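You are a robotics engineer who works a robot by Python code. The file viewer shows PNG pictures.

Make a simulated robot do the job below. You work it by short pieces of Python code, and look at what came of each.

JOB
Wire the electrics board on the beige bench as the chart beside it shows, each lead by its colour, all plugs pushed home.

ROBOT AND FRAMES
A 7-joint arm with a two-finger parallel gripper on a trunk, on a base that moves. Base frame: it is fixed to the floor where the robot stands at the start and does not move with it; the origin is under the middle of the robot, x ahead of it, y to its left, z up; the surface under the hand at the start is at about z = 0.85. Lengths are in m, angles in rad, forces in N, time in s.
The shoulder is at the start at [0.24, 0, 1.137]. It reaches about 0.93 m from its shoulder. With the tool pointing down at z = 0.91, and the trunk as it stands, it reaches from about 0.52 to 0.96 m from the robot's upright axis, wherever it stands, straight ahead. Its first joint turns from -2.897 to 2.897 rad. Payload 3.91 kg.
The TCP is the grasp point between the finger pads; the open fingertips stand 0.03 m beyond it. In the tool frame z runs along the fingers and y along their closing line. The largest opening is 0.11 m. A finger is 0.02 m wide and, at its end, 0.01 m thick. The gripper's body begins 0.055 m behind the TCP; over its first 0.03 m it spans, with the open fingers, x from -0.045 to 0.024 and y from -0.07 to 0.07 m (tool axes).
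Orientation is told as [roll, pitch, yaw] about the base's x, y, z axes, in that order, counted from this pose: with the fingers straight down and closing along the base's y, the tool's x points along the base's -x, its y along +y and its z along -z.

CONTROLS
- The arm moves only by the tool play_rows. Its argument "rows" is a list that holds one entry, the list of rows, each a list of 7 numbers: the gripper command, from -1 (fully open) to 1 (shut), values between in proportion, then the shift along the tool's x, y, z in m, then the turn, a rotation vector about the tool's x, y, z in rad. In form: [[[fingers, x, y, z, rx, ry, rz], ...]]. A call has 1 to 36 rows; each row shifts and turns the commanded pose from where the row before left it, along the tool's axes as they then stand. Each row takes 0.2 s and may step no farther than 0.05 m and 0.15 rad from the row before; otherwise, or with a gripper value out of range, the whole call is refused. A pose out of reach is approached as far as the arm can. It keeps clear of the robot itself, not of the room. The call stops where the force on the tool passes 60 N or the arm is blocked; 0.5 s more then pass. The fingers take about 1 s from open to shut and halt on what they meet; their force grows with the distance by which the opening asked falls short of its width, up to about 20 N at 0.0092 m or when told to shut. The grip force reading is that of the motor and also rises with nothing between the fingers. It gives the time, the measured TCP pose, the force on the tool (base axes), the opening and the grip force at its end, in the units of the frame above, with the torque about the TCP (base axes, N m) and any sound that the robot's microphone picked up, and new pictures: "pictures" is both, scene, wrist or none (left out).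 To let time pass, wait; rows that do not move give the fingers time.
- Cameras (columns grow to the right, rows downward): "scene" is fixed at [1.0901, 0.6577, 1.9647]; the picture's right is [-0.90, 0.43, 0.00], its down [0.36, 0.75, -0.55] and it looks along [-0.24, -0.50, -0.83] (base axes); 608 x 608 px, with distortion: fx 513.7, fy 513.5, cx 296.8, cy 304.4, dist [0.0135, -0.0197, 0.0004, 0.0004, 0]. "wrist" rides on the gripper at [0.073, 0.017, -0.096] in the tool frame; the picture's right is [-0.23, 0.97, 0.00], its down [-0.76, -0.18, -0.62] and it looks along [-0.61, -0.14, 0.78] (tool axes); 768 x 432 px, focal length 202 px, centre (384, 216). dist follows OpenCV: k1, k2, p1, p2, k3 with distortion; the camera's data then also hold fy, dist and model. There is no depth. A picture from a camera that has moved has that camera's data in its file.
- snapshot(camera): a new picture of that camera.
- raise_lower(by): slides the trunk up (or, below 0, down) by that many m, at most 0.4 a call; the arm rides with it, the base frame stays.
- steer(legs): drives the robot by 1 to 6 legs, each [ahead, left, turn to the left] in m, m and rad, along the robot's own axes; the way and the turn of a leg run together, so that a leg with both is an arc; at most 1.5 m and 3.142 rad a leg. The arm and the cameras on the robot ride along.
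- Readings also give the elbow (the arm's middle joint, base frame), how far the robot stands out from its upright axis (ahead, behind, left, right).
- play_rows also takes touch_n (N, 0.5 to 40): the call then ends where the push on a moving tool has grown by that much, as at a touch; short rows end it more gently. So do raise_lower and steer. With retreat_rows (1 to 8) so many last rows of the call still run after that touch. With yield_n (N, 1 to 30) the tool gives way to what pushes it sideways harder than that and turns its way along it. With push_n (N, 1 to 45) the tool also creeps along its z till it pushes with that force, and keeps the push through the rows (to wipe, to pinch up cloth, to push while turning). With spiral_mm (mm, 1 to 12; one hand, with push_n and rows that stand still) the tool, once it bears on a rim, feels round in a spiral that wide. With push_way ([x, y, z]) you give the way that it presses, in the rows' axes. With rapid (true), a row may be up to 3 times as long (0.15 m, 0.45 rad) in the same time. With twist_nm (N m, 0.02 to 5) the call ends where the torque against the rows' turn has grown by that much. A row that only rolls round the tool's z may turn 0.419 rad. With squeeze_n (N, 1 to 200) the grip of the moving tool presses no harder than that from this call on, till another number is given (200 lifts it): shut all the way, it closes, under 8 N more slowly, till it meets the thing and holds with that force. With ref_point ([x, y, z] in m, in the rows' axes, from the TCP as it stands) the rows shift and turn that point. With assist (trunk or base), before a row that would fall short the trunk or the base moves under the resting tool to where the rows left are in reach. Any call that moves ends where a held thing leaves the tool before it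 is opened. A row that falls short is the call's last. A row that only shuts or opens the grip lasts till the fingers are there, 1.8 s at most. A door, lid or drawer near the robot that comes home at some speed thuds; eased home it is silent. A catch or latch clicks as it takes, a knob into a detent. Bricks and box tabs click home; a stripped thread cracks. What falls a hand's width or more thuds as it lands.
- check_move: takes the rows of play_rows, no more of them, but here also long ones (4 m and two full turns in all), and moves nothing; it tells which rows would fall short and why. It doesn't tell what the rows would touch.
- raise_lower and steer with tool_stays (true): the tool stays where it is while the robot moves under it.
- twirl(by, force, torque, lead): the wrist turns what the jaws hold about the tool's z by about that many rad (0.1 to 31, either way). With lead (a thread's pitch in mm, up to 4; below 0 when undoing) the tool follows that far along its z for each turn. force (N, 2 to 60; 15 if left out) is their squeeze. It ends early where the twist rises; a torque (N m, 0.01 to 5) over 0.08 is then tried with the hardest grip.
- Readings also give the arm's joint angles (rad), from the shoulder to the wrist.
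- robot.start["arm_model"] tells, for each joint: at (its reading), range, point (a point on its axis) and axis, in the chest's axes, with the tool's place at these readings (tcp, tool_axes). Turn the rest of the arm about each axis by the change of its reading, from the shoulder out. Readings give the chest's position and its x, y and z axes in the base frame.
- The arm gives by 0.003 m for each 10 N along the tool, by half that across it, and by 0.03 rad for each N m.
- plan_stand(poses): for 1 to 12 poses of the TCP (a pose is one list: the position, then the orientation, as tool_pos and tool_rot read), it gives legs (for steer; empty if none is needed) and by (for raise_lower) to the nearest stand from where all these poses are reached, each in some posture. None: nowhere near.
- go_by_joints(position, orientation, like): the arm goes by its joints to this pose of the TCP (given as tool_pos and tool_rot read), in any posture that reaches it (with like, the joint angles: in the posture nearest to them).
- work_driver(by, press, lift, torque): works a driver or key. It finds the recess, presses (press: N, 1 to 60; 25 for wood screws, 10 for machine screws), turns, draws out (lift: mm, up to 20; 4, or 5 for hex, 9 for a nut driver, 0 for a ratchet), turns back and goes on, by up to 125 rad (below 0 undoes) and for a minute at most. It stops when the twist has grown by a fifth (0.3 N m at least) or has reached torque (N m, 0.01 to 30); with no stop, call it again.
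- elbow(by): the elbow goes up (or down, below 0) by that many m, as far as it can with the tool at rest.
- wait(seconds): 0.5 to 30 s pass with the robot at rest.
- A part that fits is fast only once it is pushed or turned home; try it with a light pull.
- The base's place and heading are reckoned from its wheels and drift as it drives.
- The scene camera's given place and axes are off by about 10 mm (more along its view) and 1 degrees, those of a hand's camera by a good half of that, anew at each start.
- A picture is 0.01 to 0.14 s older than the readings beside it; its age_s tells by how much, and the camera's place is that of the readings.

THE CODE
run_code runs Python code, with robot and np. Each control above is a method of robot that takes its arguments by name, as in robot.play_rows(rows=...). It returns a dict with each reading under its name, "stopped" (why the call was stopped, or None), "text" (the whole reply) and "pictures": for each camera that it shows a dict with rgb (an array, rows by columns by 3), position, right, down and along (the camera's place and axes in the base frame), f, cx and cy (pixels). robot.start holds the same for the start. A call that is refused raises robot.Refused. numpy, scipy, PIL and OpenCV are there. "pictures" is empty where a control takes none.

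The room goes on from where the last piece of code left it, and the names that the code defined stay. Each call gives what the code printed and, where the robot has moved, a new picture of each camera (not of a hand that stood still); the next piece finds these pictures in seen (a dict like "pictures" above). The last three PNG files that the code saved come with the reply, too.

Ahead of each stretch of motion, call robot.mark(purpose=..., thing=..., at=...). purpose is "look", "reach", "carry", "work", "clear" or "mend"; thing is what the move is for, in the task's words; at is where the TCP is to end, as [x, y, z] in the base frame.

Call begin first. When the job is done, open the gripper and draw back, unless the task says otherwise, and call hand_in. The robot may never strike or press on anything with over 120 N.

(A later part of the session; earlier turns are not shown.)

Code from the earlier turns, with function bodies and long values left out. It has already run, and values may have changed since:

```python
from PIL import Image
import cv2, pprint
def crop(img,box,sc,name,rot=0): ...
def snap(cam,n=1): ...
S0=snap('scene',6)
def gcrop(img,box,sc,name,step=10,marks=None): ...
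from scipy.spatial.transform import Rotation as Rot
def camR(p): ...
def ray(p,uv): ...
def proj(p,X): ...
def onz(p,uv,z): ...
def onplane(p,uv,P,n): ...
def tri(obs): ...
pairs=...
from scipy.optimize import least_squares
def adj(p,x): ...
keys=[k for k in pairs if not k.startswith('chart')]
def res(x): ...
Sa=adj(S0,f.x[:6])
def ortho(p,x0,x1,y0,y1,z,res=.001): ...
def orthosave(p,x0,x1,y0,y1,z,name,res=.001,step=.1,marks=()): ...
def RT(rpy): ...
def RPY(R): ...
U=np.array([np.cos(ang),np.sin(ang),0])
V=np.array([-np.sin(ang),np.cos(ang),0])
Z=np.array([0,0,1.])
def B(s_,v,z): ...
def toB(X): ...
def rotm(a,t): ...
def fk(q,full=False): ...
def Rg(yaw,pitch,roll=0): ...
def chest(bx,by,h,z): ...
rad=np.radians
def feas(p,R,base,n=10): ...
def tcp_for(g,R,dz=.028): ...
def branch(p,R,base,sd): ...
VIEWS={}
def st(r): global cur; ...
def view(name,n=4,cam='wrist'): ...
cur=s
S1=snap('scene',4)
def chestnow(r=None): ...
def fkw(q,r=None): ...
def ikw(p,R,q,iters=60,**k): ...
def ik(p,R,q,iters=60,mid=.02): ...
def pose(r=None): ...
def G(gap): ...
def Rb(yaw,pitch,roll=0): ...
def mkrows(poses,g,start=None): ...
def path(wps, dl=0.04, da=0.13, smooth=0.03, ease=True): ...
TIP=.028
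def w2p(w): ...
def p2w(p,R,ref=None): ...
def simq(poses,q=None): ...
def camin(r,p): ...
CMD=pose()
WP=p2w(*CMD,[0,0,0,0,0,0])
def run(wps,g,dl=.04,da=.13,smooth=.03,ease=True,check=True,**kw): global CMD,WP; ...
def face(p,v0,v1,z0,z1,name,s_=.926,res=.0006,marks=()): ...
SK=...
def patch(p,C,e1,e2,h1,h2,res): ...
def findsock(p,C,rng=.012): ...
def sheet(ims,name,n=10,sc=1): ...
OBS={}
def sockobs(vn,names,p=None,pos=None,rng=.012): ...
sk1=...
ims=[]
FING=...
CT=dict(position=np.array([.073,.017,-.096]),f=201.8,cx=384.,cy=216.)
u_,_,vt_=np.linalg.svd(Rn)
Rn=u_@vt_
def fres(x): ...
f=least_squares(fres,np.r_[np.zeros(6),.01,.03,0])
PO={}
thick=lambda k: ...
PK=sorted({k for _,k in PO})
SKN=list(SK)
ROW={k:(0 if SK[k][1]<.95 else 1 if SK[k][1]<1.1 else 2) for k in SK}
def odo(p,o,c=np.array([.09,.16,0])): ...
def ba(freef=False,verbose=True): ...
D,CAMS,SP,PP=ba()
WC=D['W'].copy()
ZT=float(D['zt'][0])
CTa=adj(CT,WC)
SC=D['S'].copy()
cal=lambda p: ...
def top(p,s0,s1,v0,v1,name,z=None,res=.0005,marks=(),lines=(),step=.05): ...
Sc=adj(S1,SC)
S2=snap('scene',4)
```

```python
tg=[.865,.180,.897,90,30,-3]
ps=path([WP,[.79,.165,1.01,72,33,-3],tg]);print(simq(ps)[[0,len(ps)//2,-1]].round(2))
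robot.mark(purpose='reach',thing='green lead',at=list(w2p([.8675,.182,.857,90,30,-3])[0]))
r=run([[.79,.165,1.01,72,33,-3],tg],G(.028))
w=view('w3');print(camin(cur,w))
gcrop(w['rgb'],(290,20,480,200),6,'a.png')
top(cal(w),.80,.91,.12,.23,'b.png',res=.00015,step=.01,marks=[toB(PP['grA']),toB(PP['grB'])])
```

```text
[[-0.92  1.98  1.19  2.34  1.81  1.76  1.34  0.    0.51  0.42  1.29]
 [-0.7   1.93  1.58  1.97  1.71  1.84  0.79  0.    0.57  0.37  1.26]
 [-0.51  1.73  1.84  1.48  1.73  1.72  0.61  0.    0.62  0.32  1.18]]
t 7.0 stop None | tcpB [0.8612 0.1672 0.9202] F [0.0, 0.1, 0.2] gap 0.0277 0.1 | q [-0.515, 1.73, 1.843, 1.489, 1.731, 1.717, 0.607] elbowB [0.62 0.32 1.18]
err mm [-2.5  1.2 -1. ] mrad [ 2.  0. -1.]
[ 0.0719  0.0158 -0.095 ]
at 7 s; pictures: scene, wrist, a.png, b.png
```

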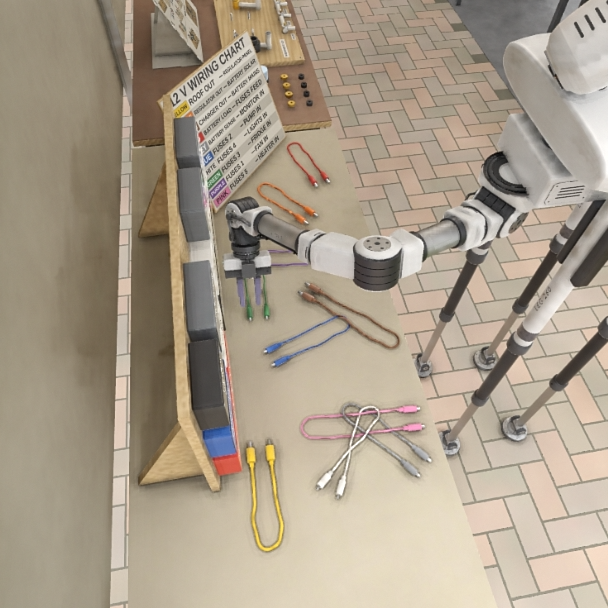

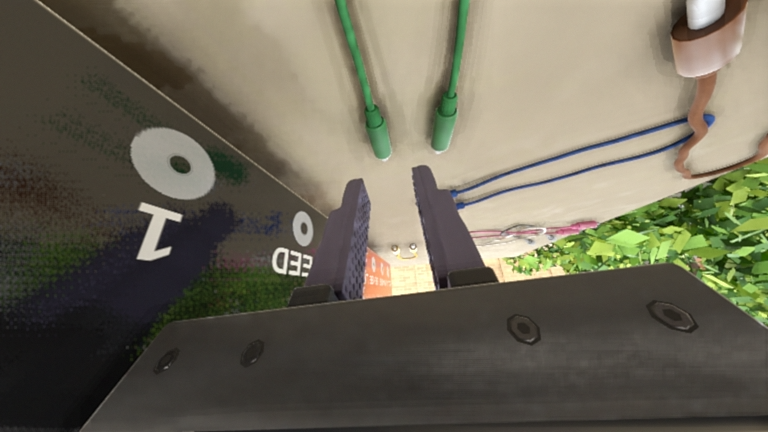

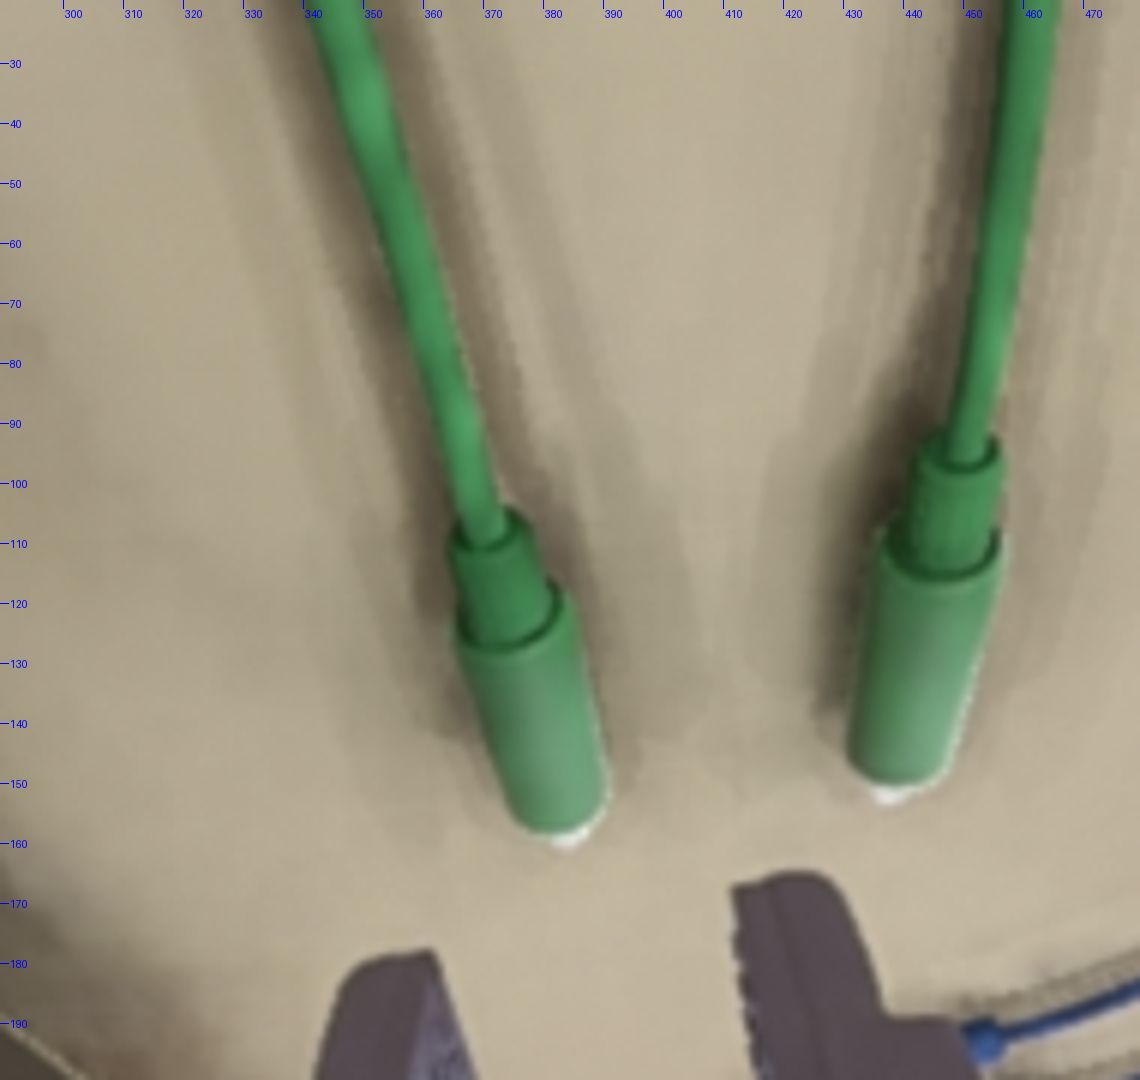

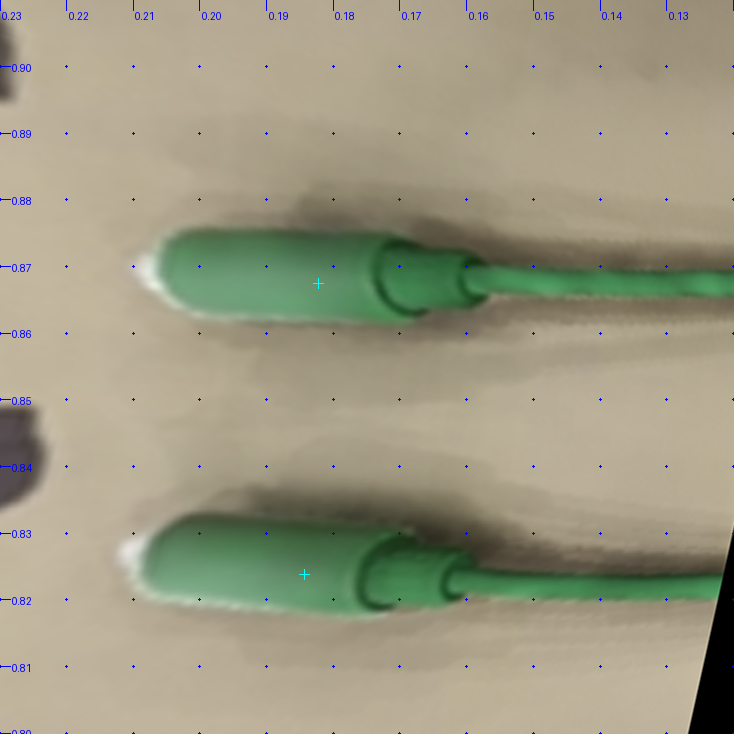

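```python
CN=np.array([.0728,.017,-.0957])
def cpose(p):
    R=camR(p)@Rn.T;return p['position']-R@CN,R
DIM={'thin':dict(r=.0065,L=.030,rb=.0045,Lb=.012,rp=.00275,Lp=.010),'thick':dict(r=.009,L=.034,rb=.006,Lb=.012,rp=.004,Lp=.013)}
def frame(c,C,a):
    d=c['position']-C;e1=d-a*(d@a);dist=np.linalg.norm(e1);e1/=dist;return e1,np.cross(a,e1),dist
def outline(c,C,a,d,parts='sfrb'):
    # C shoulder centre, a axis. returns 3D points, outward 3D offsets, part tags
    e1,e2,dist=frame(c,C,a);P=[];N=[];T=[];r,L=d['r'],d['L']
    t=np.arccos(r/dist)
    if 's' in parts:
        for sg in(1,-1):
            n=e1*np.cos(t)+sg*e2*np.sin(t)
            for u in np.linspace(-L+.001,-.001,12):P.append(C+a*u+n*r);N.append(n);T.append('s')
    for tag,u,rr in(('f',0,r),('r',-L,r),('b',-L-d['Lb'],d['rb'])):
        if tag in parts:
            for ph in np.linspace(-1.2,1.2,9):
                n=e1*np.cos(ph)+e2*np.sin(ph);P.append(C+a*u+n*rr);N.append(n);T.append(tag)
    if 'b' in parts:
        for sg in(1,-1):
            n=e1*np.cos(t)+sg*e2*np.sin(t)
            for u in np.linspace(-L-d['Lb']+.001,-L-.006,4):P.append(C+a*u+n*d['rb']);N.append(n);T.append('t')
    P=np.array(P);N=np.array(N);uv=proj(c,P)
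    tang=np.array([a if g in'st' else np.cross(a,n) for g,n in zip(T,N)])
    tv=proj(c,P+tang*1e-4)-uv;tv/=np.linalg.norm(tv,axis=1)[:,None];nv=np.c_[-tv[:,1],tv[:,0]]
    nv*=np.sign(((proj(c,P+N*1e-4)-uv)*nv).sum(1))[:,None]
    return uv,nv,np.array(T)
def labim(c): return cv2.cvtColor(c['rgb'].astype(np.float32)/255,cv2.COLOR_RGB2Lab)
def samp(im,uv):
    uv=uv.astype(np.float32);return cv2.remap(im,uv[...,0],uv[...,1],cv2.INTER_LINEAR,borderMode=cv2.BORDER_REPLICATE)
def edges(lab,uv,nv,T,rng,wl):
    ts=np.arange(-rng-.5,rng+.51,.25);S_=samp(lab,uv[:,None]+nv[:,None]*ts[None,:,None]);g=S_[:,4:]-S_[:,:-4];ts=ts[2:-2]
    m=np.sqrt((g[...,0]*wl)**2+g[...,1]**2+g[...,2]**2)
    inner=np.isin(T,['r','b']);m[inner]=np.clip(g[inner][...,0],0,None)
    m2=m*np.exp(-.5*(ts/(rng*.9))**2);i=m2.argmax(1)
    wgt=m*(np.abs(ts[None]-ts[i][:,None])<=1.0)*np.clip(m/(m[np.arange(len(i)),i][:,None]+1e-6)-.5,0,None)
    off=(wgt*ts).sum(1)/(wgt.sum(1)+1e-9)
    return uv+nv*off[:,None],m[np.arange(len(i)),i]
def fitplug(c,mk,x0,sig,wl=.3,parts='sfrb',mask=None,rngs=(5,3,2,1.5,1.5)):
    lab=labim(c);x=np.array(x0,float)
    for rng in rngs:
        uv,nv,T=outline(c,*mk(x),parts);E,m=edges(lab,uv,nv,T,rng,wl);wt=np.clip(m/6,0,1)
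        if mask is not None: wt=wt*(samp(mask.astype(np.float32),E[None])[0]<.3)
        f=least_squares(lambda y:np.r_[((outline(c,*mk(y),parts)[0]-E)*nv).sum(1)*wt/.4,(y-x0)/sig],x,x_scale=sig,loss='cauchy');x=f.x
    return x,np.sqrt(np.mean(f.fun[:len(E)]**2))*.4
def showplug(c,C,a,d,name,extra=(),half=45,sc=7):
    uv,_,T=outline(c,C,a,d);m=proj(c,C-a*.015)
    e1,e2,_=frame(c,C,a);pin=proj(c,[C+a*d['Lp']+d['rp']*(e1*np.cos(t)+e2*np.sin(t)) for t in np.linspace(-1.5,1.5,5)])
    box=(int(m[0]-half),int(m[1]-half),int(m[0]+half),int(m[1]+half))
    im=Image.fromarray(c['rgb']).crop(box).resize((2*half*sc,2*half*sc),Image.BICUBIC);im=np.array(im)
    for pts,col in((uv,(0,255,255)),(pin,(255,0,0)),(extra,(255,255,0))):
        for u in pts:cv2.circle(im,(int((u[0]+.5-box[0])*sc),int((u[1]+.5-box[1])*sc)),2,col,-1)
    if name:Image.fromarray(im).save(name)
    return im
def adir(yaw,el=0): return (U*np.cos(rad(yaw))+V*np.sin(rad(yaw)))*np.cos(rad(el))+Z*np.sin(rad(el))
c=cal(w);ims=[]
for g in[(.869,.199,89),(.8265,.202,86)]:
    mk=lambda x:(B(x[0],x[1],ZT+x[3]),adir(x[2]),{**DIM['thin'],'r':x[3],'L':x[4],'rb':x[5],'Lb':x[6]})
    x,e=fitplug(c,mk,[*g,.0065,.03,.0045,.012],np.array([.005,.005,8,.001,.003,.001,.003]));print(x,e)
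    ims.append(showplug(c,*mk(x),None))
sheet(ims,'a.png')
print(toB(cpose(w)[0]-CMD[0]))
for k in['F1','FEED']:
    o=findsock(c,SP[k],.005);print(k,toB(o[1]-SP[k]),o[0],proj(c,SP[k]))
S2=snap('scene',3);gcrop(S2['rgb'],(190,180,300,330),7,'b.png')
```

```text
[ 0.8692  0.1986 88.4108  0.0064  0.0301  0.0042  0.0102] 0.24756261147255018
[ 0.8264  0.2014 85.156   0.0063  0.0304  0.0042  0.0102] 0.309704441771207
[-0.0012  0.0023 -0.0012]
F1 [-0.      0.0009  0.0021] [180.1674 164.5204] [179.281  158.1484]
FEED [ 0.     -0.0005  0.0017] [303.7207 228.0556] [304.294  225.9903]
at 7 s; pictures: a.png, b.png
```

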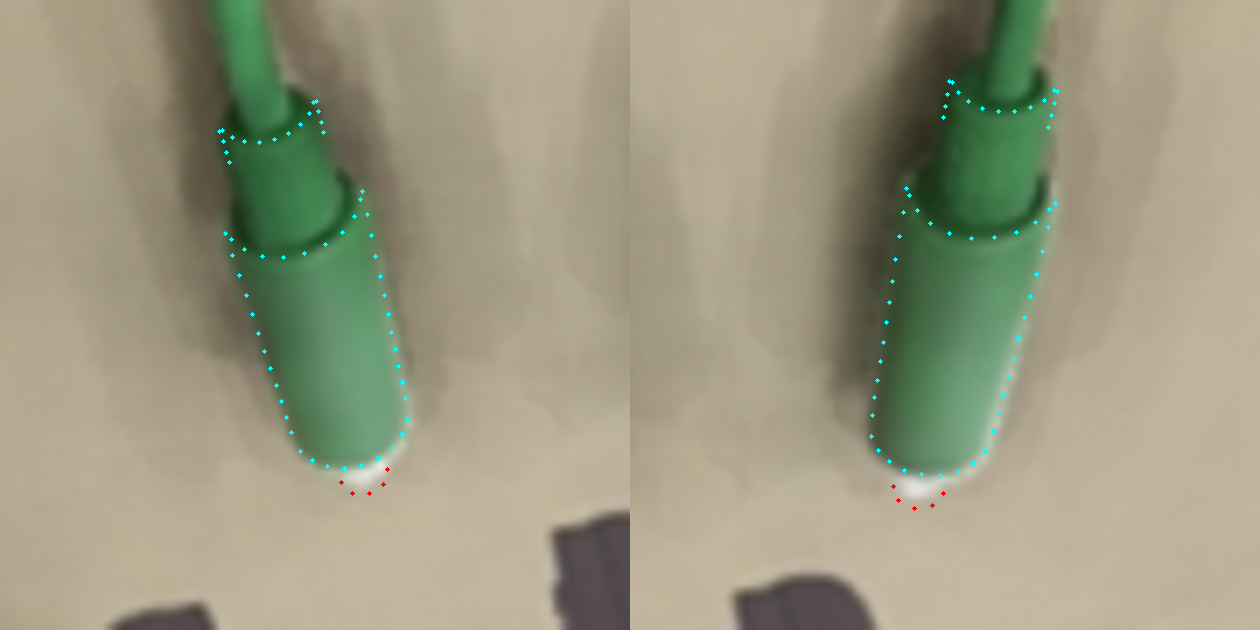

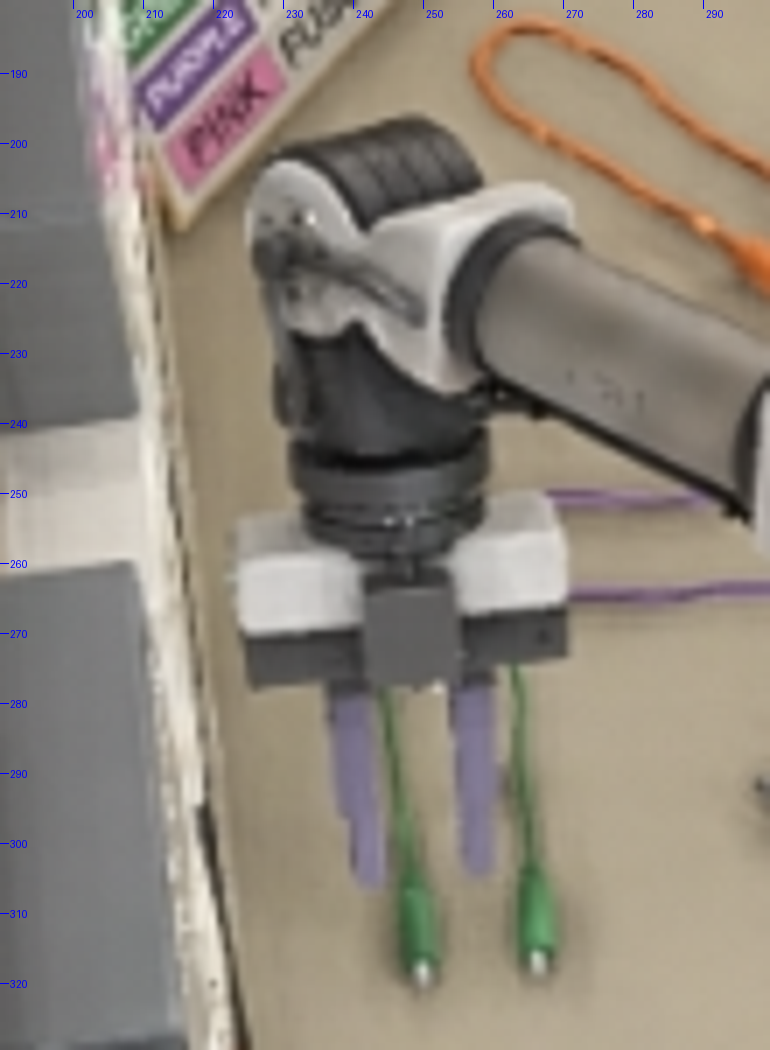

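```python
DIM['thin'].update(r=.0065,L=.030,rb=.0043,Lb=.010,Lp=.009)
for k in['F1','FEED']:OBS['w3',k]=findsock(c,SP[k],.005)[0]
PO['w3','grB']=proj(c,B(.8692,.1986,ZT+.0064)-adir(88.4)*.015);PO['w3','grA']=proj(c,B(.8264,.2014,ZT+.0064)-adir(85.2)*.015)
D,CAMS,SP,PP=ba();WC=D['W'].copy();ZT=float(D['zt'][0]);CTa=adj(CT,WC);SC=D['S'].copy()
def fittable(c,g,kind,**k):
    d=DIM[kind];mk=lambda x:(B(x[0],x[1],ZT+d['r']),adir(x[2]),d)
    x,e=fitplug(c,mk,g,np.array([.006,.006,10]),**k);return x,e,showplug(c,*mk(x),None)
c=cal(w);x,e,im=fittable(c,(.869,.199,88.4),'thin');print(x,e)
for k in['F1','FEED']:print(k,toB(findsock(c,SP[k],.005)[1]-SP[k]))
```

```text
rms 0.4772047574125385
S [ 0.0001 -0.0004 -0.001   0.0144 -0.0014 -0.0104] +- [0.0065 0.005  0.0041 0.0035 0.0048 0.0037]
W [-0.0037 -0.0012  0.0199 -0.0023  0.0042 -0.0044] +- [0.0002 0.0007 0.0007 0.0013 0.0015 0.0011]
odo [ 0.0002  0.0011 -0.0053] +- [0.0012 0.0016 0.0018]
zt [0.8489] +- [0.0012]
pl [ 0.9307 -0.0022] +- [0.0006 0.0017]
zr [0.9086 1.0387 1.1638] +- [0.001  0.0009 0.0008]
fg [0.0096 0.029  0.001 ] +- [0.0002 0.0011 0.0003]
f [0.] +- [0.]
[[ 0.  -0.1  0.1  0.5  0.2  0.4]
 [ 0.2  0.2 -0.2 -0.  -0.  -0.6]
 [ 0.2  0.1  0.2 -0.1  0.2  0. ]
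 [ 0.1 -0.3 -0.3 -0.2 -0.   0.2]]
[ 0.8691  0.1981 88.5514] 0.28906906630293167
F1 [-0.      0.0003  0.0003]
FEED [-0.      0.0001  0.0002]
at 7 s; pictures: none, as the robot has not moved
```

```python
def sync(p):
    global CMD,WP
    CMD=cpose(p);WP=p2w(*CMD,WP)
sync(w);print(WP)
gp=toB(B(x[0],x[1],0)-adir(x[2])*.013);yaw=x[2]
r=run([[gp[0],gp[1],ZT+.024,yaw,30,-3],[gp[0],gp[1],ZT+.0115,yaw,30,-3]],G(.028),dl=.012,smooth=.008)
r=run([[gp[0],gp[1],ZT+.0055,yaw,30,-3]],G(.028),dl=.0007,smooth=0,ease=False,touch_n=2.5)
w=view('w4');print(p2w(*cpose(w),WP),p2w(*pose(),WP),ZT)
x,e,im=fittable(cal(w),x,'thin');print(x,e);sheet([im],'a.png')
```

```text
[ 0.8638  0.1823  0.8958 89.9496 30.0632 -3.0775]
t 8.2 stop None | tcpB [0.8672 0.1694 0.8842] F [0.1, -0.8, 0.1] gap 0.0277 0.0 | q [-0.503, 1.681, 1.885, 1.461, 1.777, 1.66, 0.623] elbowB [0.62 0.32 1.16]
err mm [ 0.1 -1.8 -0.4] mrad [-3.  1.  3.]
t 10.5 stop stopped in row 9: the force on the tool changed by as much as was asked; the commanded pose now lies on the row's line, as far along as the tool got | tcpB [0.8695 0.1699 0.8827] F [-0.3, 0.3, 0.5] gap 0.0277 0.1 | q [-0.501, 1.676, 1.89, 1.454, 1.778, 1.655, 0.625] elbowB [0.62 0.32 1.16]
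t: 10.5
tool_pos: [0.8833, -0.0687, 0.8827]
tool_rot: [-0.06, -0.519, 1.306]
contact_force: [-0.3, 0.3, 0.5]
torque: [-0.03, 0.0, -0.01]
finger_gap: 0.0277
gripper_force: 0.1
joint angles: [-0.501, 1.676, 1.89, 1.454, 1.778, 1.655, 0.625]
elbow: [0.6816, 0.1437, 1.1627]
joints allow a turn about the tool's z of: [2.269, -3.665]
trunk travel left (down, up): [-0.65, 0.033]
robot x, y, heading: [0.092, 0.1598, -0.271]
stands out: [0.874, 0.34, 0.34, 0.34]
chest position: [0.2282, 0.1226, 1.1361]
chest axes: [[0.9627, -0.2707, 0.0], [0.2707, 0.9627, 0.0], [0.0, 0.0, 1.0]]
stopped in row 9: the force on the tool changed by as much as was asked; the commanded pose now lies on the row's line, as far along as the tool got
[ 0.8708  0.1841  0.8582 88.5395 29.7404 -2.9993] [ 0.8711  0.1837  0.8584 88.6216 29.781  -2.9846] 0.8489266811123635
[ 0.8691  0.1998 88.541 ] 0.3246964422749227
at 10 s; pictures: scene, wrist, a.png
```

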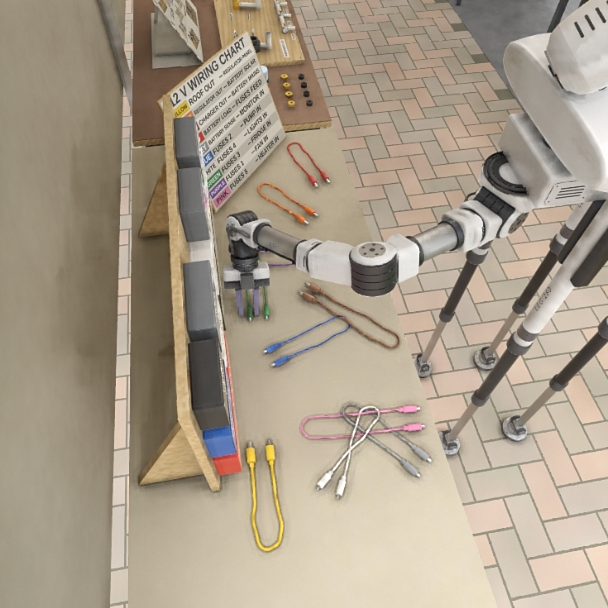

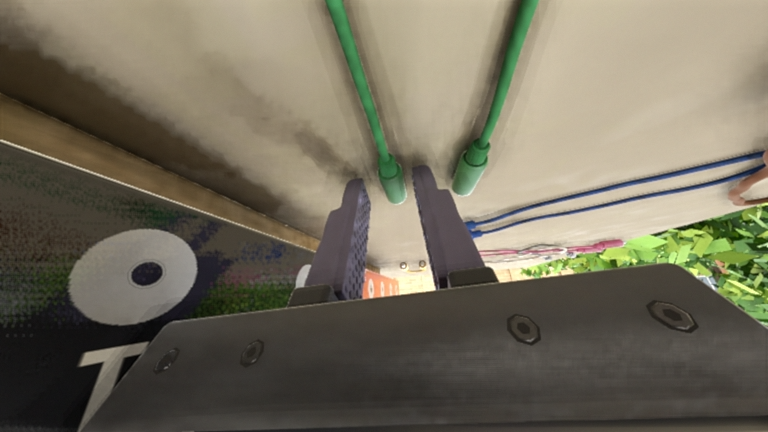

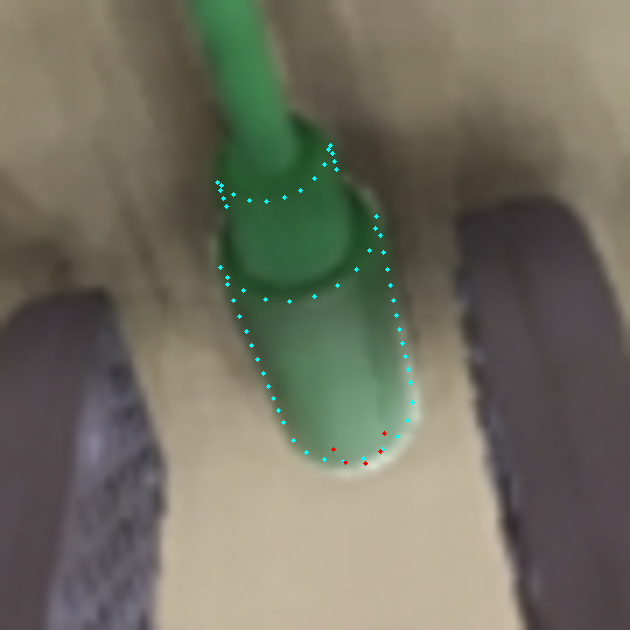

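```python
r=st(robot.play_rows(rows=[[[1,0,0,0,0,0,0]]]))
w=view('w5');print(p2w(*cpose(w),WP))
PO['w4','grB']=proj(cal(VIEWS['w4']),B(x[0],x[1],ZT+.0065)-adir(x[2])*.015)
xa,e,im=fittable(cal(VIEWS['w4']),(.8264,.203,85),'thin');print(xa,e)
PO['w4','grA']=proj(cal(VIEWS['w4']),B(xa[0],xa[1],ZT+.0065)-adir(xa[2])*.015)
OBS['w4','F1']=findsock(cal(VIEWS['w4']),SP['F1'],.005)[0]
D,CAMS,SP,PP=ba();WC=D['W'].copy();ZT=float(D['zt'][0]);CTa=adj(CT,WC);SC=D['S'].copy()
x,e,im=fittable(cal(w),(.8708,.197,88.5),'thin',parts='frb');print(x,e);sheet([im],'a.png')
```

```text
t 11.2 stop None | tcpB [0.8691 0.1693 0.8827] F [0.1, -0.1, 0.3] gap 0.0121 20.5 | q [-0.499, 1.676, 1.89, 1.454, 1.778, 1.656, 0.623] elbowB [0.62 0.32 1.16]
[ 0.8712  0.1827  0.8565 88.5561 29.6552 -3.0292]
[ 0.8255  0.2015 84.4603] 0.4084035351504907
rms 0.49283018339228357
S [-0.0002 -0.0008  0.0011  0.0146 -0.0013 -0.0101] +- [0.0065 0.005  0.0039 0.0035 0.0048 0.0037]
W [-0.0037 -0.0013  0.0203 -0.0025  0.004  -0.0044] +- [0.0002 0.0006 0.0006 0.0013 0.0015 0.0011]
odo [ 0.0003  0.0013 -0.0054] +- [0.0012 0.0016 0.0018]
zt [0.8495] +- [0.001]
pl [ 0.9303 -0.0019] +- [0.0005 0.0017]
zr [0.9093 1.039  1.164 ] +- [0.0008 0.0008 0.0008]
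fg [0.0096 0.029  0.0008] +- [0.0002 0.0011 0.0003]
f [0.] +- [0.]
[[ 0.  -0.1  0.2  0.6  0.2  0.4]
 [ 0.3  0.2 -0.1 -0.1 -0.  -0.5]
 [-0.1  0.2  0.  -0.2  0.  -0.1]
 [ 0.1  0.1 -1.  -0.3  0.  -0. ]
 [-0.  -0.4  0.7  0.   0.   0.2]]
[ 0.8717  0.1953 88.0874] 0.45605450340825027
at 11 s; pictures: scene, wrist, a.png
```

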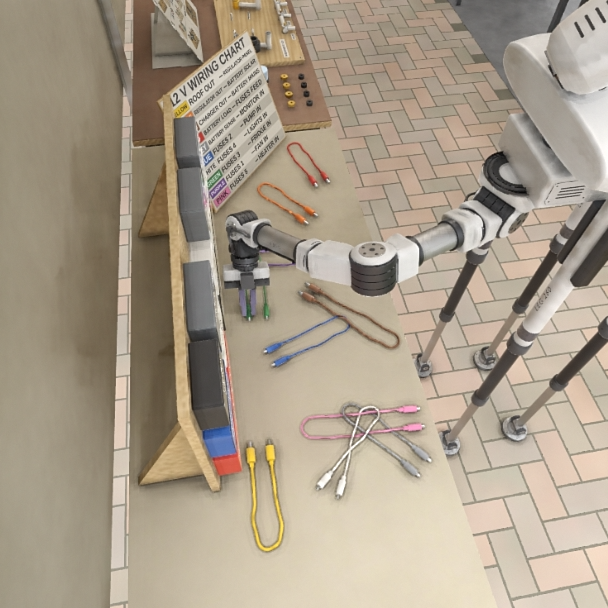

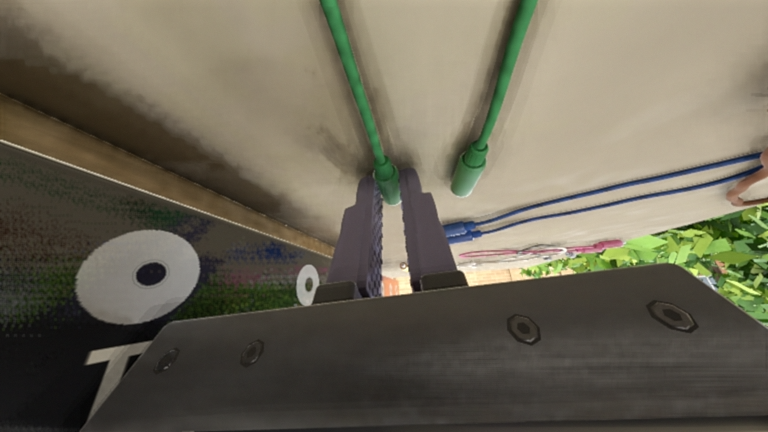

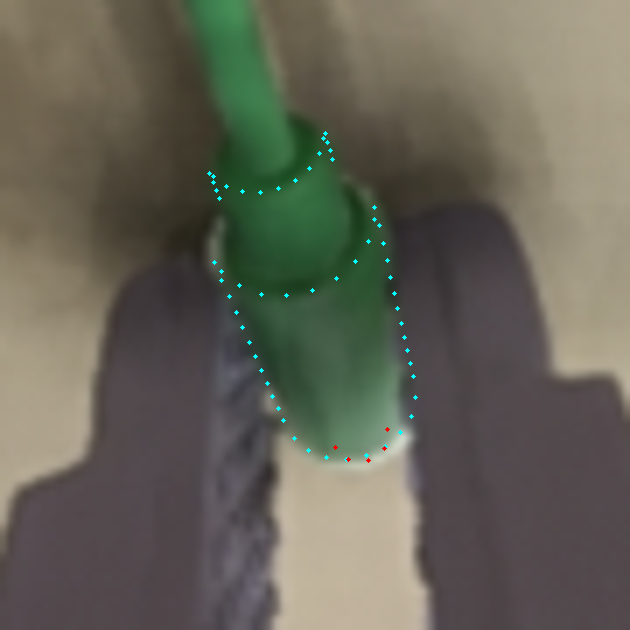

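```python
def mpose(p):
    P1,R1=cpose(p);P2,R2=pose(p['rd']);return (P1+P2)/2,Rot.from_matrix([R1,R2]).mean().as_matrix()
def mkcam(p,P,R):
    q=dict(p);q['position']=P+R@CTa['position'];q['right'],q['down'],q['along']=(R@camR(CTa)).T;return q
cal=lambda p:mkcam(p,*mpose(p))
def sync(p,P=None):
    global CMD,WP
    CMD=P or mpose(p);WP=p2w(*CMD,WP)
def inhand(p,kind,th0,h0,ax0=.013,sig=(.004,.0004,.0005,1.5),wl=.3,parts='frb'):
    # x: shoulder ahead of TIP, axis height over TIP, y, pitch
    d=DIM[kind];c=dict(CTa);c['rgb']=p['rgb']
    def mk(x):
        t=rad(x[3]);a=np.array([-np.cos(t),0,np.sin(t)]);up=np.array([-np.sin(t),0,-np.cos(t)])
        return np.array([0,x[2],TIP])+a*x[0]+up*x[1],a,d
    x,e=fitplug(c,mk,[ax0,h0,0,th0],np.array(sig),wl=wl,parts=parts)
    return x,e,showplug(c,*mk(x),None),mk(x)
xi,e,im0,H=inhand(w,'thin',29.7,-.0008);print(xi,e)
sync(w)
k='F3';sb=toB(SP[k]);print(sb)
pre=[sb[0]-.009-xi[0]-.010,sb[1],sb[2]-xi[1],0,29.7,0]
robot.mark(purpose='carry',thing='green lead',at=list(w2p(pre)[0]))
r=run([[.866,.18,.90,86,29.7,-3],[.845,.09,.925,45,29.7,0],[.86,.003,.913,2,29.7,0],pre],1,dl=.03,da=.12,smooth=.02)
w=view('w6');xi2,e,im,H=inhand(w,'thin',29.7,-.0008);print(xi2,e);sheet([im0,im],'a.png')
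```

```text
[ 0.0133 -0.0009 -0.0001 29.202 ] 0.4252140044951159
[0.9307 0.0001 0.9093]
t 14.9 stop None | tcpB [0.8852 0.0002 0.9322] F [-0.5, -0.6, 0.2] gap 0.0121 19.7 | q [-0.475, 1.765, 1.81, 1.703, 1.934, 1.159, 1.778] elbowB [0.62 0.31 1.19]
err mm [ 0.6  0.  -2.3] mrad [ 4. -1. -3.]
[ 0.0135 -0.0009 -0.0001 28.3634] 0.4467584320768978
at 15 s; pictures: scene, wrist, a.png
```

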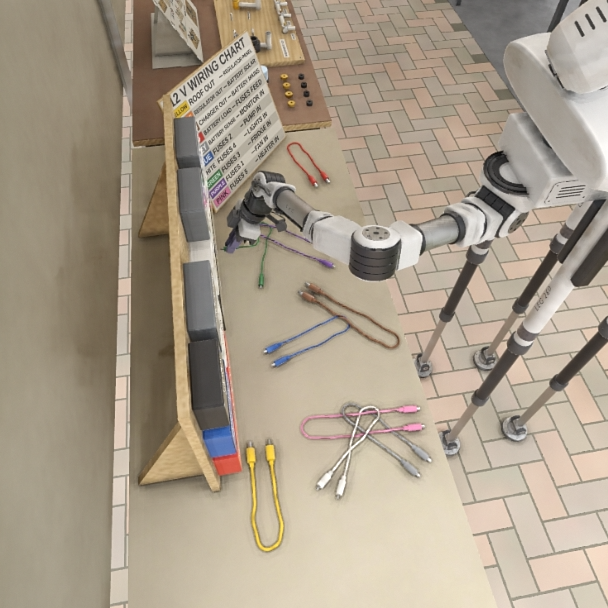

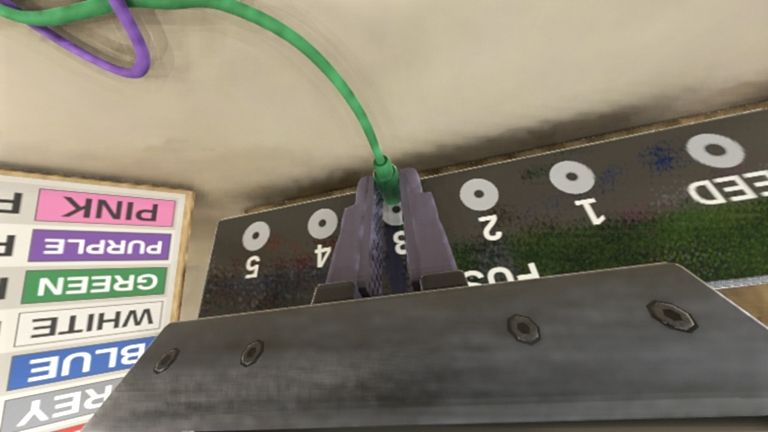

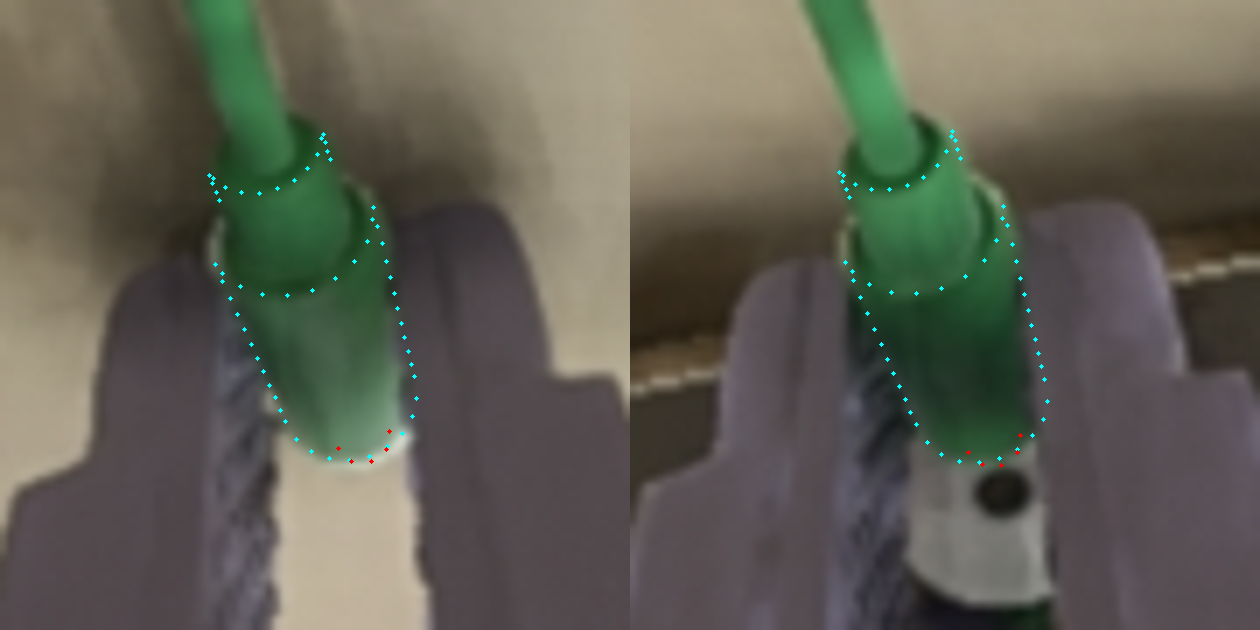

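```python
def ringfit(c,C,hole=True):
    # robust circle fit of ring edge and hole edge in the face plane; returns centre and quality
    res=.0002;im,A,Bb=patch(c,C,-V,-Z,.02,.02,res);g=im.mean(2).astype(np.float32)
    ph=np.linspace(0,2*np.pi,48,endpoint=False);nv=np.c_[np.cos(ph),np.sin(ph)];cen=np.zeros(2)
    return None
def pnp(p,names,rng=.004,show=None):
    P,R=mpose(p);c=mkcam(p,P,R);ob={};ims=[]
    for k in names:
        uv=proj(c,SP[k])
        if not(15<uv[0]<753 and 12<uv[1]<300 and ((SP[k]-c['position'])@c['along'])>.03):continue
        o=findsock(c,SP[k],rng)
        if o is None or np.linalg.norm(o[1]-SP[k])>.005:continue
        ob[k]=o[0];cv2.putText(o[2],k,(2,12),0,.4,(255,0,255));ims.append(o[2])
    def pz(x):return P+x[:3],Rot.from_rotvec(x[3:]).as_matrix()@R
    def res(x):
        cc=mkcam(p,*pz(x));return np.r_[np.concatenate([(proj(cc,SP[k])-ob[k])/.25 for k in ob]),x[:3]/.0012,x[3:]/.002]
    f=least_squares(res,np.zeros(6),x_scale=.001,loss='soft_l1')
    print('pnp d mm',(toB(f.x[:3])*1000).round(1),'mrad',(toB(f.x[3:])*1000).round(1),{k:(f.fun[2*i:2*i+2]*.25).round(1).tolist() for i,k in enumerate(ob)})
    if show and ims:sheet(ims,show)
    return pz(f.x),ob
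PR,ob=pnp(w,['F5','F4','F3','F2','F1','FEED'],show='a.png')
def plugw(PR,H):
    P,R=PR;C=P+R@H[0];a=R@H[1];return C,a,C+a*H[2]['Lp']
C,a,T=plugw(PR,H);print('tip - socket',toB(T-SP['F3'])*1000,toB(a))
S2=snap('scene',3);top(adj(S2,SC),.45,.96,-.35,.4,'b.png',res=.0006)
```

```text
pnp d mm [0.1 0.9 0.4] mrad [-0.4 -0.1 -1.5] {'F5': [-0.0, -0.1], 'F4': [-0.2, -0.1], 'F3': [0.9, 5.2], 'F2': [-0.2, 0.0], 'F1': [0.3, -0.1], 'FEED': [-0.1, 0.0]}
tip - socket [-9.3314  0.7145 -1.5871] [ 0.9997 -0.0029  0.0253]
at 15 s; pictures: a.png, b.png
```

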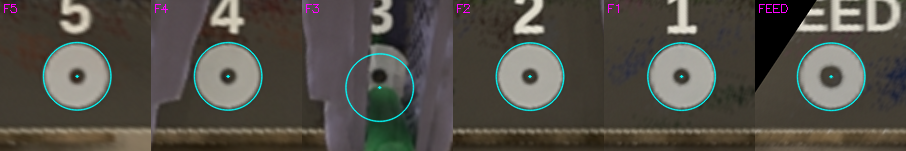

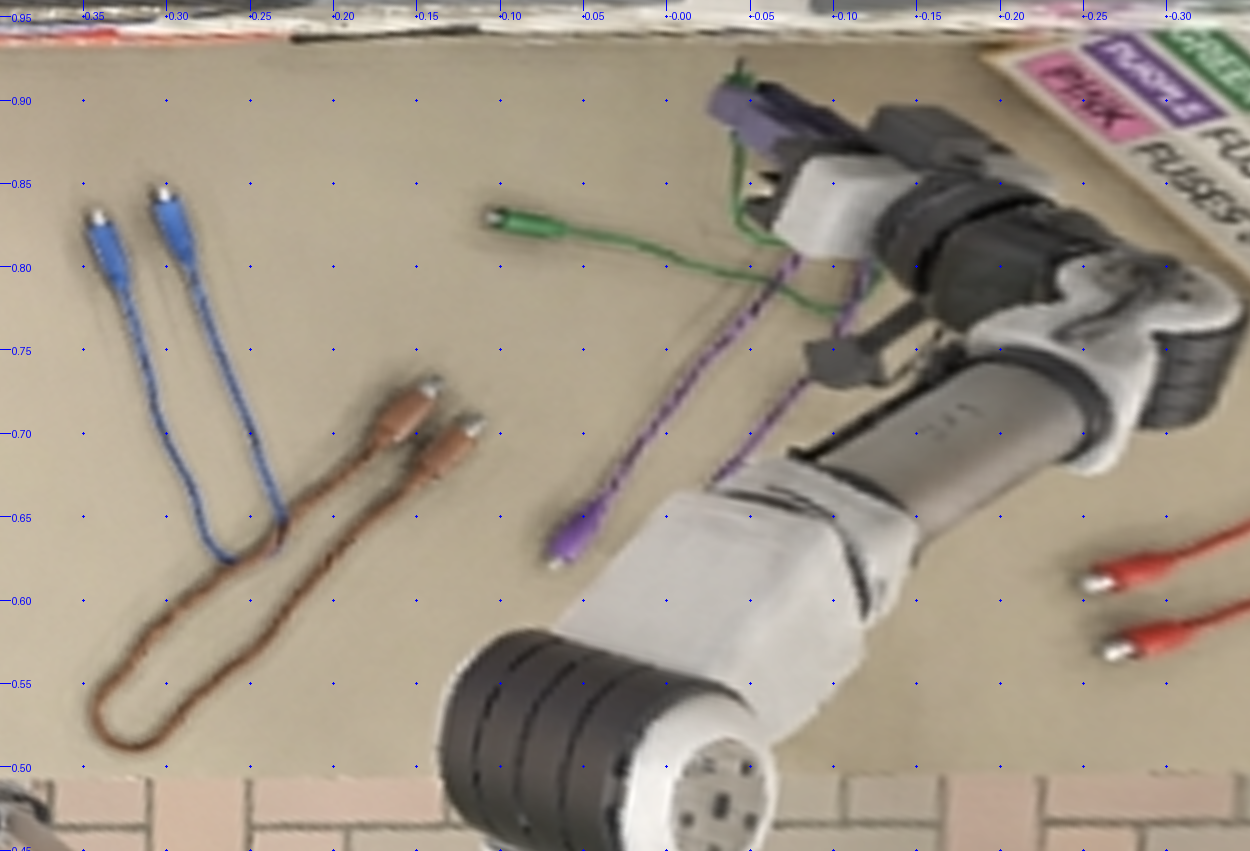

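```python
xi,e,im,H=inhand(w,'thin',29.7,-.0008,sig=(.004,.0003,.0003,.5));print(xi,e)
PR,ob=pnp(w,['F5','F4','F2','F1','FEED'])
C,a,T=plugw(PR,H);dv=toB(T-SP['F3']);print(dv*1000,toB(a))
print('hole px pred',proj(mkcam(w,*PR),SP['F3']))
sync(w,PR);W0_=WP.copy()
robot.mark(purpose='work',thing='green lead',at=list(PR[0]-B(*dv)+U*.009))
r=run([W0_+[-dv[0]-.003,-dv[1],-dv[2],0,0,0]],1,dl=.003,smooth=0,ease=False)
w=view('w7');PR,ob=pnp(w,['F5','F4','F2','F1','FEED']);C,a,T=plugw(PR,H);dv=toB(T-SP['F3']);print(dv*1000,toB(a))
sheet([showplug(mkcam(w,*PR),C,a,H[2],None,extra=[proj(mkcam(w,*PR),SP['F3'])])],'a.png')
```

```text
[ 0.0134 -0.0008 -0.0001 28.4745] 0.4430165509934191
pnp d mm [0.1 0.8 0.4] mrad [-0.  -0.  -1.1] {'F5': [0.0, -0.0], 'F4': [-0.1, 0.0], 'F2': [-0.1, 0.0], 'F1': [0.4, -0.1], 'FEED': [-0.1, 0.0]}
[-9.4352  0.6136 -1.6473] [ 0.9997 -0.0025  0.0233]
hole px pred [395.8086 208.8958]
t 15.8 stop None | tcpB [0.8907 0.0011 0.9365] F [0.1, -0.1, -0.1] gap 0.0121 20.2 | q [-0.469, 1.765, 1.806, 1.679, 1.922, 1.159, 1.799] elbowB [0.62 0.31 1.2 ]
err mm [-0.7  0.9  2.6] mrad [ 0.  1. -1.]
pnp d mm [-0.2  0.2  0.4] mrad [-1.1 -0.1 -0.4] {'F5': [0.0, 0.0], 'F4': [-0.1, 0.0], 'F2': [-0.1, 0.0], 'F1': [0.4, -0.1], 'FEED': [-0.1, 0.0]}
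[-3.5521  0.6902  1.6769] [ 0.9998 -0.0022  0.0221]
at 16 s; pictures: scene, wrist, a.png
```

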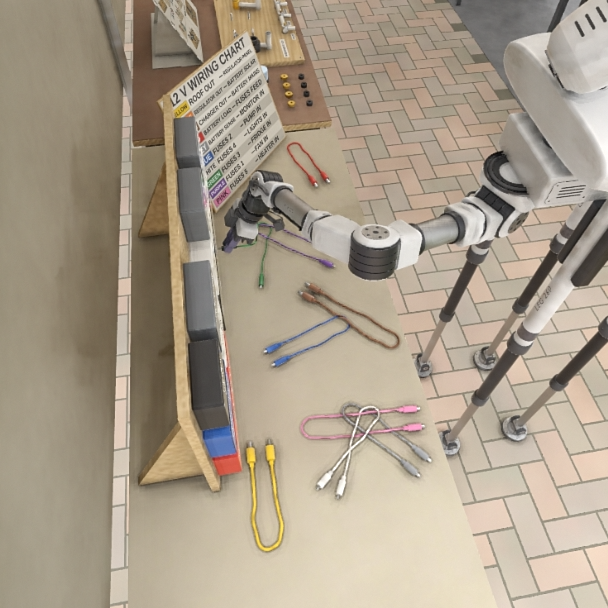

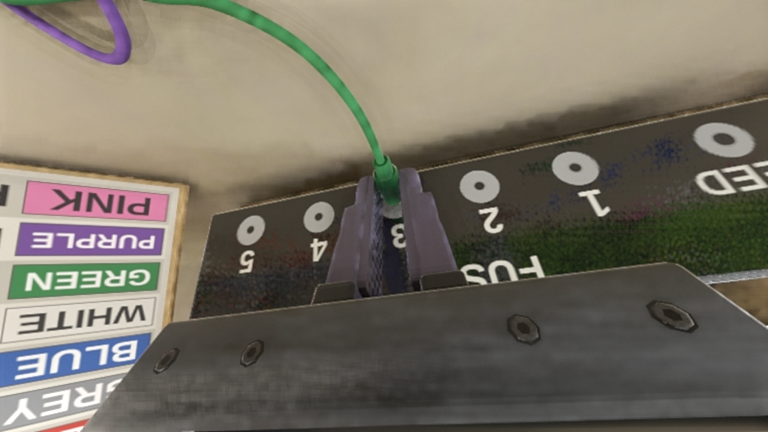

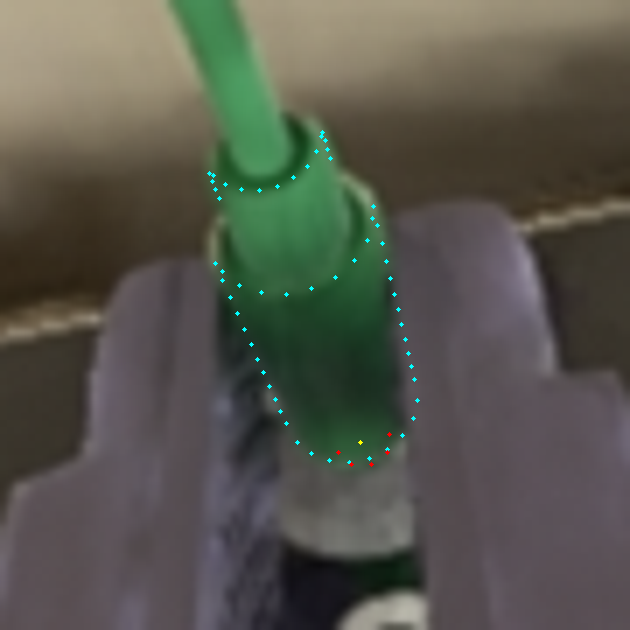

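```python
sync(w,PR);W0_=WP.copy()
r=run([W0_+[.001,-dv[1],-dv[2],0,0,0],W0_+[-dv[0]+.010,-dv[1],-dv[2],0,0,0]],1,dl=.001,smooth=0,ease=False,touch_n=3)
w=view('w8');PR,ob=pnp(w,['F5','F4','F2','F1','FEED']);C,a,T=plugw(PR,H);dv=toB(T-SP['F3']);print(dv*1000,toB(a))
xi2,e,im,H2=inhand(w,'thin',29.7,-.0008,sig=(.004,.0003,.0003,.5));print(xi2,e)
sheet([showplug(mkcam(w,*PR),C,a,H[2],None,extra=[proj(mkcam(w,*PR),SP['F3'])])],'a.png')
```

```text
t 18.3 stop stopped in row 10: the force on the tool changed by as much as was asked; the commanded pose now lies on the row's line, as far along as the tool got | tcpB [0.8955 0.     0.9337] F [-0.1, -1.0, 0.1] gap 0.0121 19.9 | q [-0.461, 1.758, 1.81, 1.658, 1.918, 1.15, 1.815] elbowB [0.62 0.31 1.19]
t: 18.3
tool_pos: [0.8629, -0.2393, 0.9337]
tool_rot: [0.003, -0.519, -0.277]
contact_force: [-0.1, -1.0, 0.1]
torque: [-0.03, -0.03, -0.02]
finger_gap: 0.0121
gripper_force: 19.9
joint angles: [-0.461, 1.758, 1.81, 1.658, 1.918, 1.15, 1.815]
elbow: [0.6783, 0.1298, 1.1938]
joints allow a turn about the tool's z of: [1.222, -5.411]
trunk travel left (down, up): [-0.651, 0.031]
robot x, y, heading: [0.0921, 0.1598, -0.271]
stands out: [0.872, 0.34, 0.34, 0.34]
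chest position: [0.2291, 0.1228, 1.136]
chest axes: [[0.9627, -0.2706, 0.0], [0.2706, 0.9627, 0.0001], [0.0, -0.0001, 1.0]]
stopped in row 10: the force on the tool changed by as much as was asked; the commanded pose now lies on the row's line, as far along as the tool got
pnp d mm [ 0.4  0.5 -0.6] mrad [-1.1  0.  -0.8] {'F5': [0.0, 0.0], 'F4': [-0.0, 0.0], 'F2': [-0.1, 0.0], 'F1': [0.4, -0.1], 'FEED': [-0.1, 0.0]}
[ 1.6803 -0.3954 -0.8625] [ 0.9998 -0.0046  0.0211]
[ 0.0134 -0.0007 -0.0002 26.2409] 0.5619701920617234
at 18 s; pictures: scene, wrist, a.png
```

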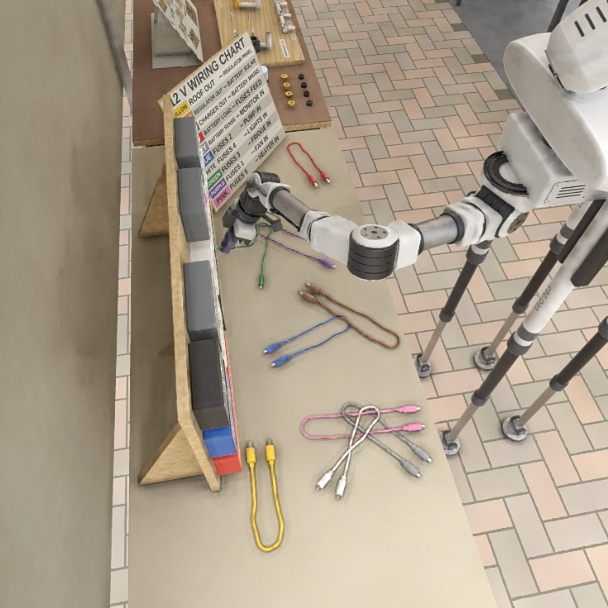

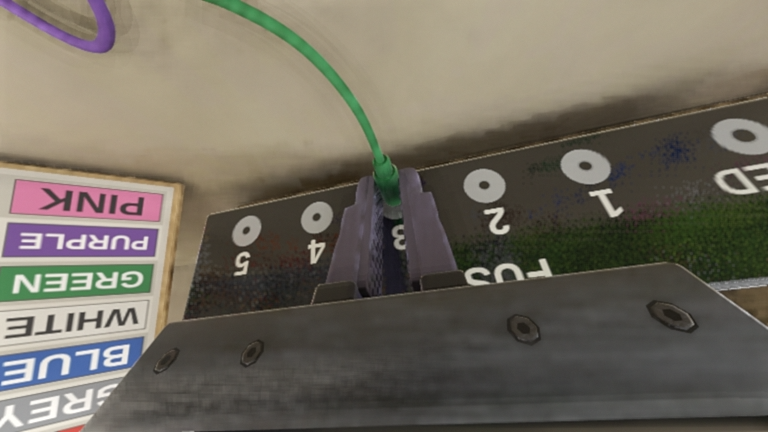

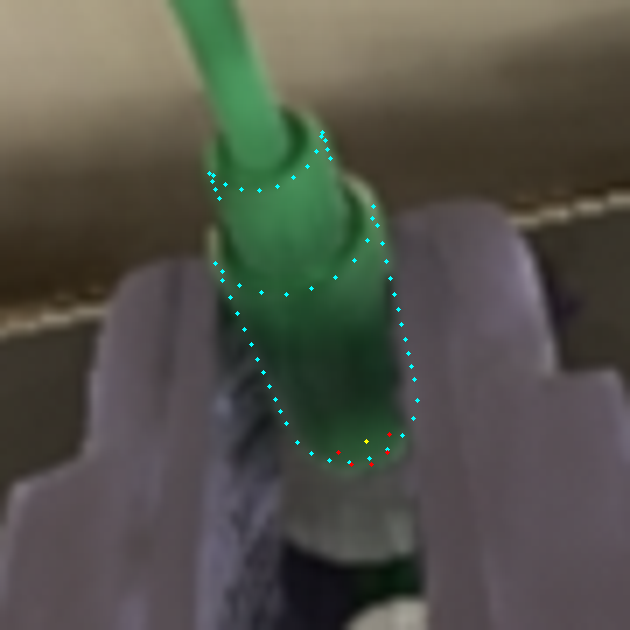

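```python
sync(w,PR);R=CMD[1]
d=R.T@(Z*.001+V*.0003)
rows=[[1,*map(float,d),0,0,0]]+[[1,0,0,0,0,0,0]]*6
r=st(robot.play_rows(rows=[rows],push_n=12,push_way=[float(v) for v in R.T@U]));print(r['text'])
w=view('w9');PR,ob=pnp(w,['F5','F4','F2','F1','FEED'])
xi2,e,im,H2=inhand(w,'thin',28,-.0008,sig=(.004,.0003,.0003,2));print(xi2,e)
C,a,T=plugw(PR,H2);print('shoulder',toB(C-SP['F3'])*1000,toB(a))
S2=snap('scene',3);gcrop(S2['rgb'],(205,215,265,275),14,'b.png',marks=[proj(adj(S2,SC),SP['F3'])])
sheet([im],'a.png')
```

```text
t 19.8 stop None | tcpB [ 0.8994 -0.0004  0.9345] F [-9.6, 2.8, -1.3] gap 0.0121 20.2 | q [-0.454, 1.754, 1.806, 1.632, 1.895, 1.154, 1.841] elbowB [0.62 0.3  1.19]
t: 19.8
tool_pos: [0.8666, -0.2407, 0.9345]
tool_rot: [0.003, -0.502, -0.277]
contact_force: [-9.6, 2.8, -1.3]
mean force: [-8.84, 2.08, -2.44]
torque: [0.11, 0.29, -0.01]
finger_gap: 0.0121
gripper_force: 20.2
joint angles: [-0.454, 1.754, 1.806, 1.632, 1.895, 1.154, 1.841]
elbow: [0.6832, 0.1266, 1.1929]
joints allow a turn about the tool's z of: [1.222, -5.411]
trunk travel left (down, up): [-0.651, 0.031]
robot x, y, heading: [0.092, 0.1598, -0.271]
stands out: [0.876, 0.34, 0.34, 0.34]
chest position: [0.2287, 0.1229, 1.1361]
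chest axes: [[0.9627, -0.2707, 0.0004], [0.2707, 0.9627, 0.0], [-0.0004, 0.0001, 1.0]]
pnp d mm [ 0.1  0.2 -0.1] mrad [0.6 0.  0.5] {'F5': [-0.0, -0.0], 'F4': [0.1, -0.0], 'F2': [-0.2, 0.0], 'F1': [0.1, -0.0]}
[ 0.0134 -0.0006 -0.0002 26.0344] 0.5673105306262242
shoulder [-4.1037 -0.4954 -0.0785] [ 0.9988 -0.0033  0.0481]
at 20 s; pictures: scene, wrist, b.png, a.png
```

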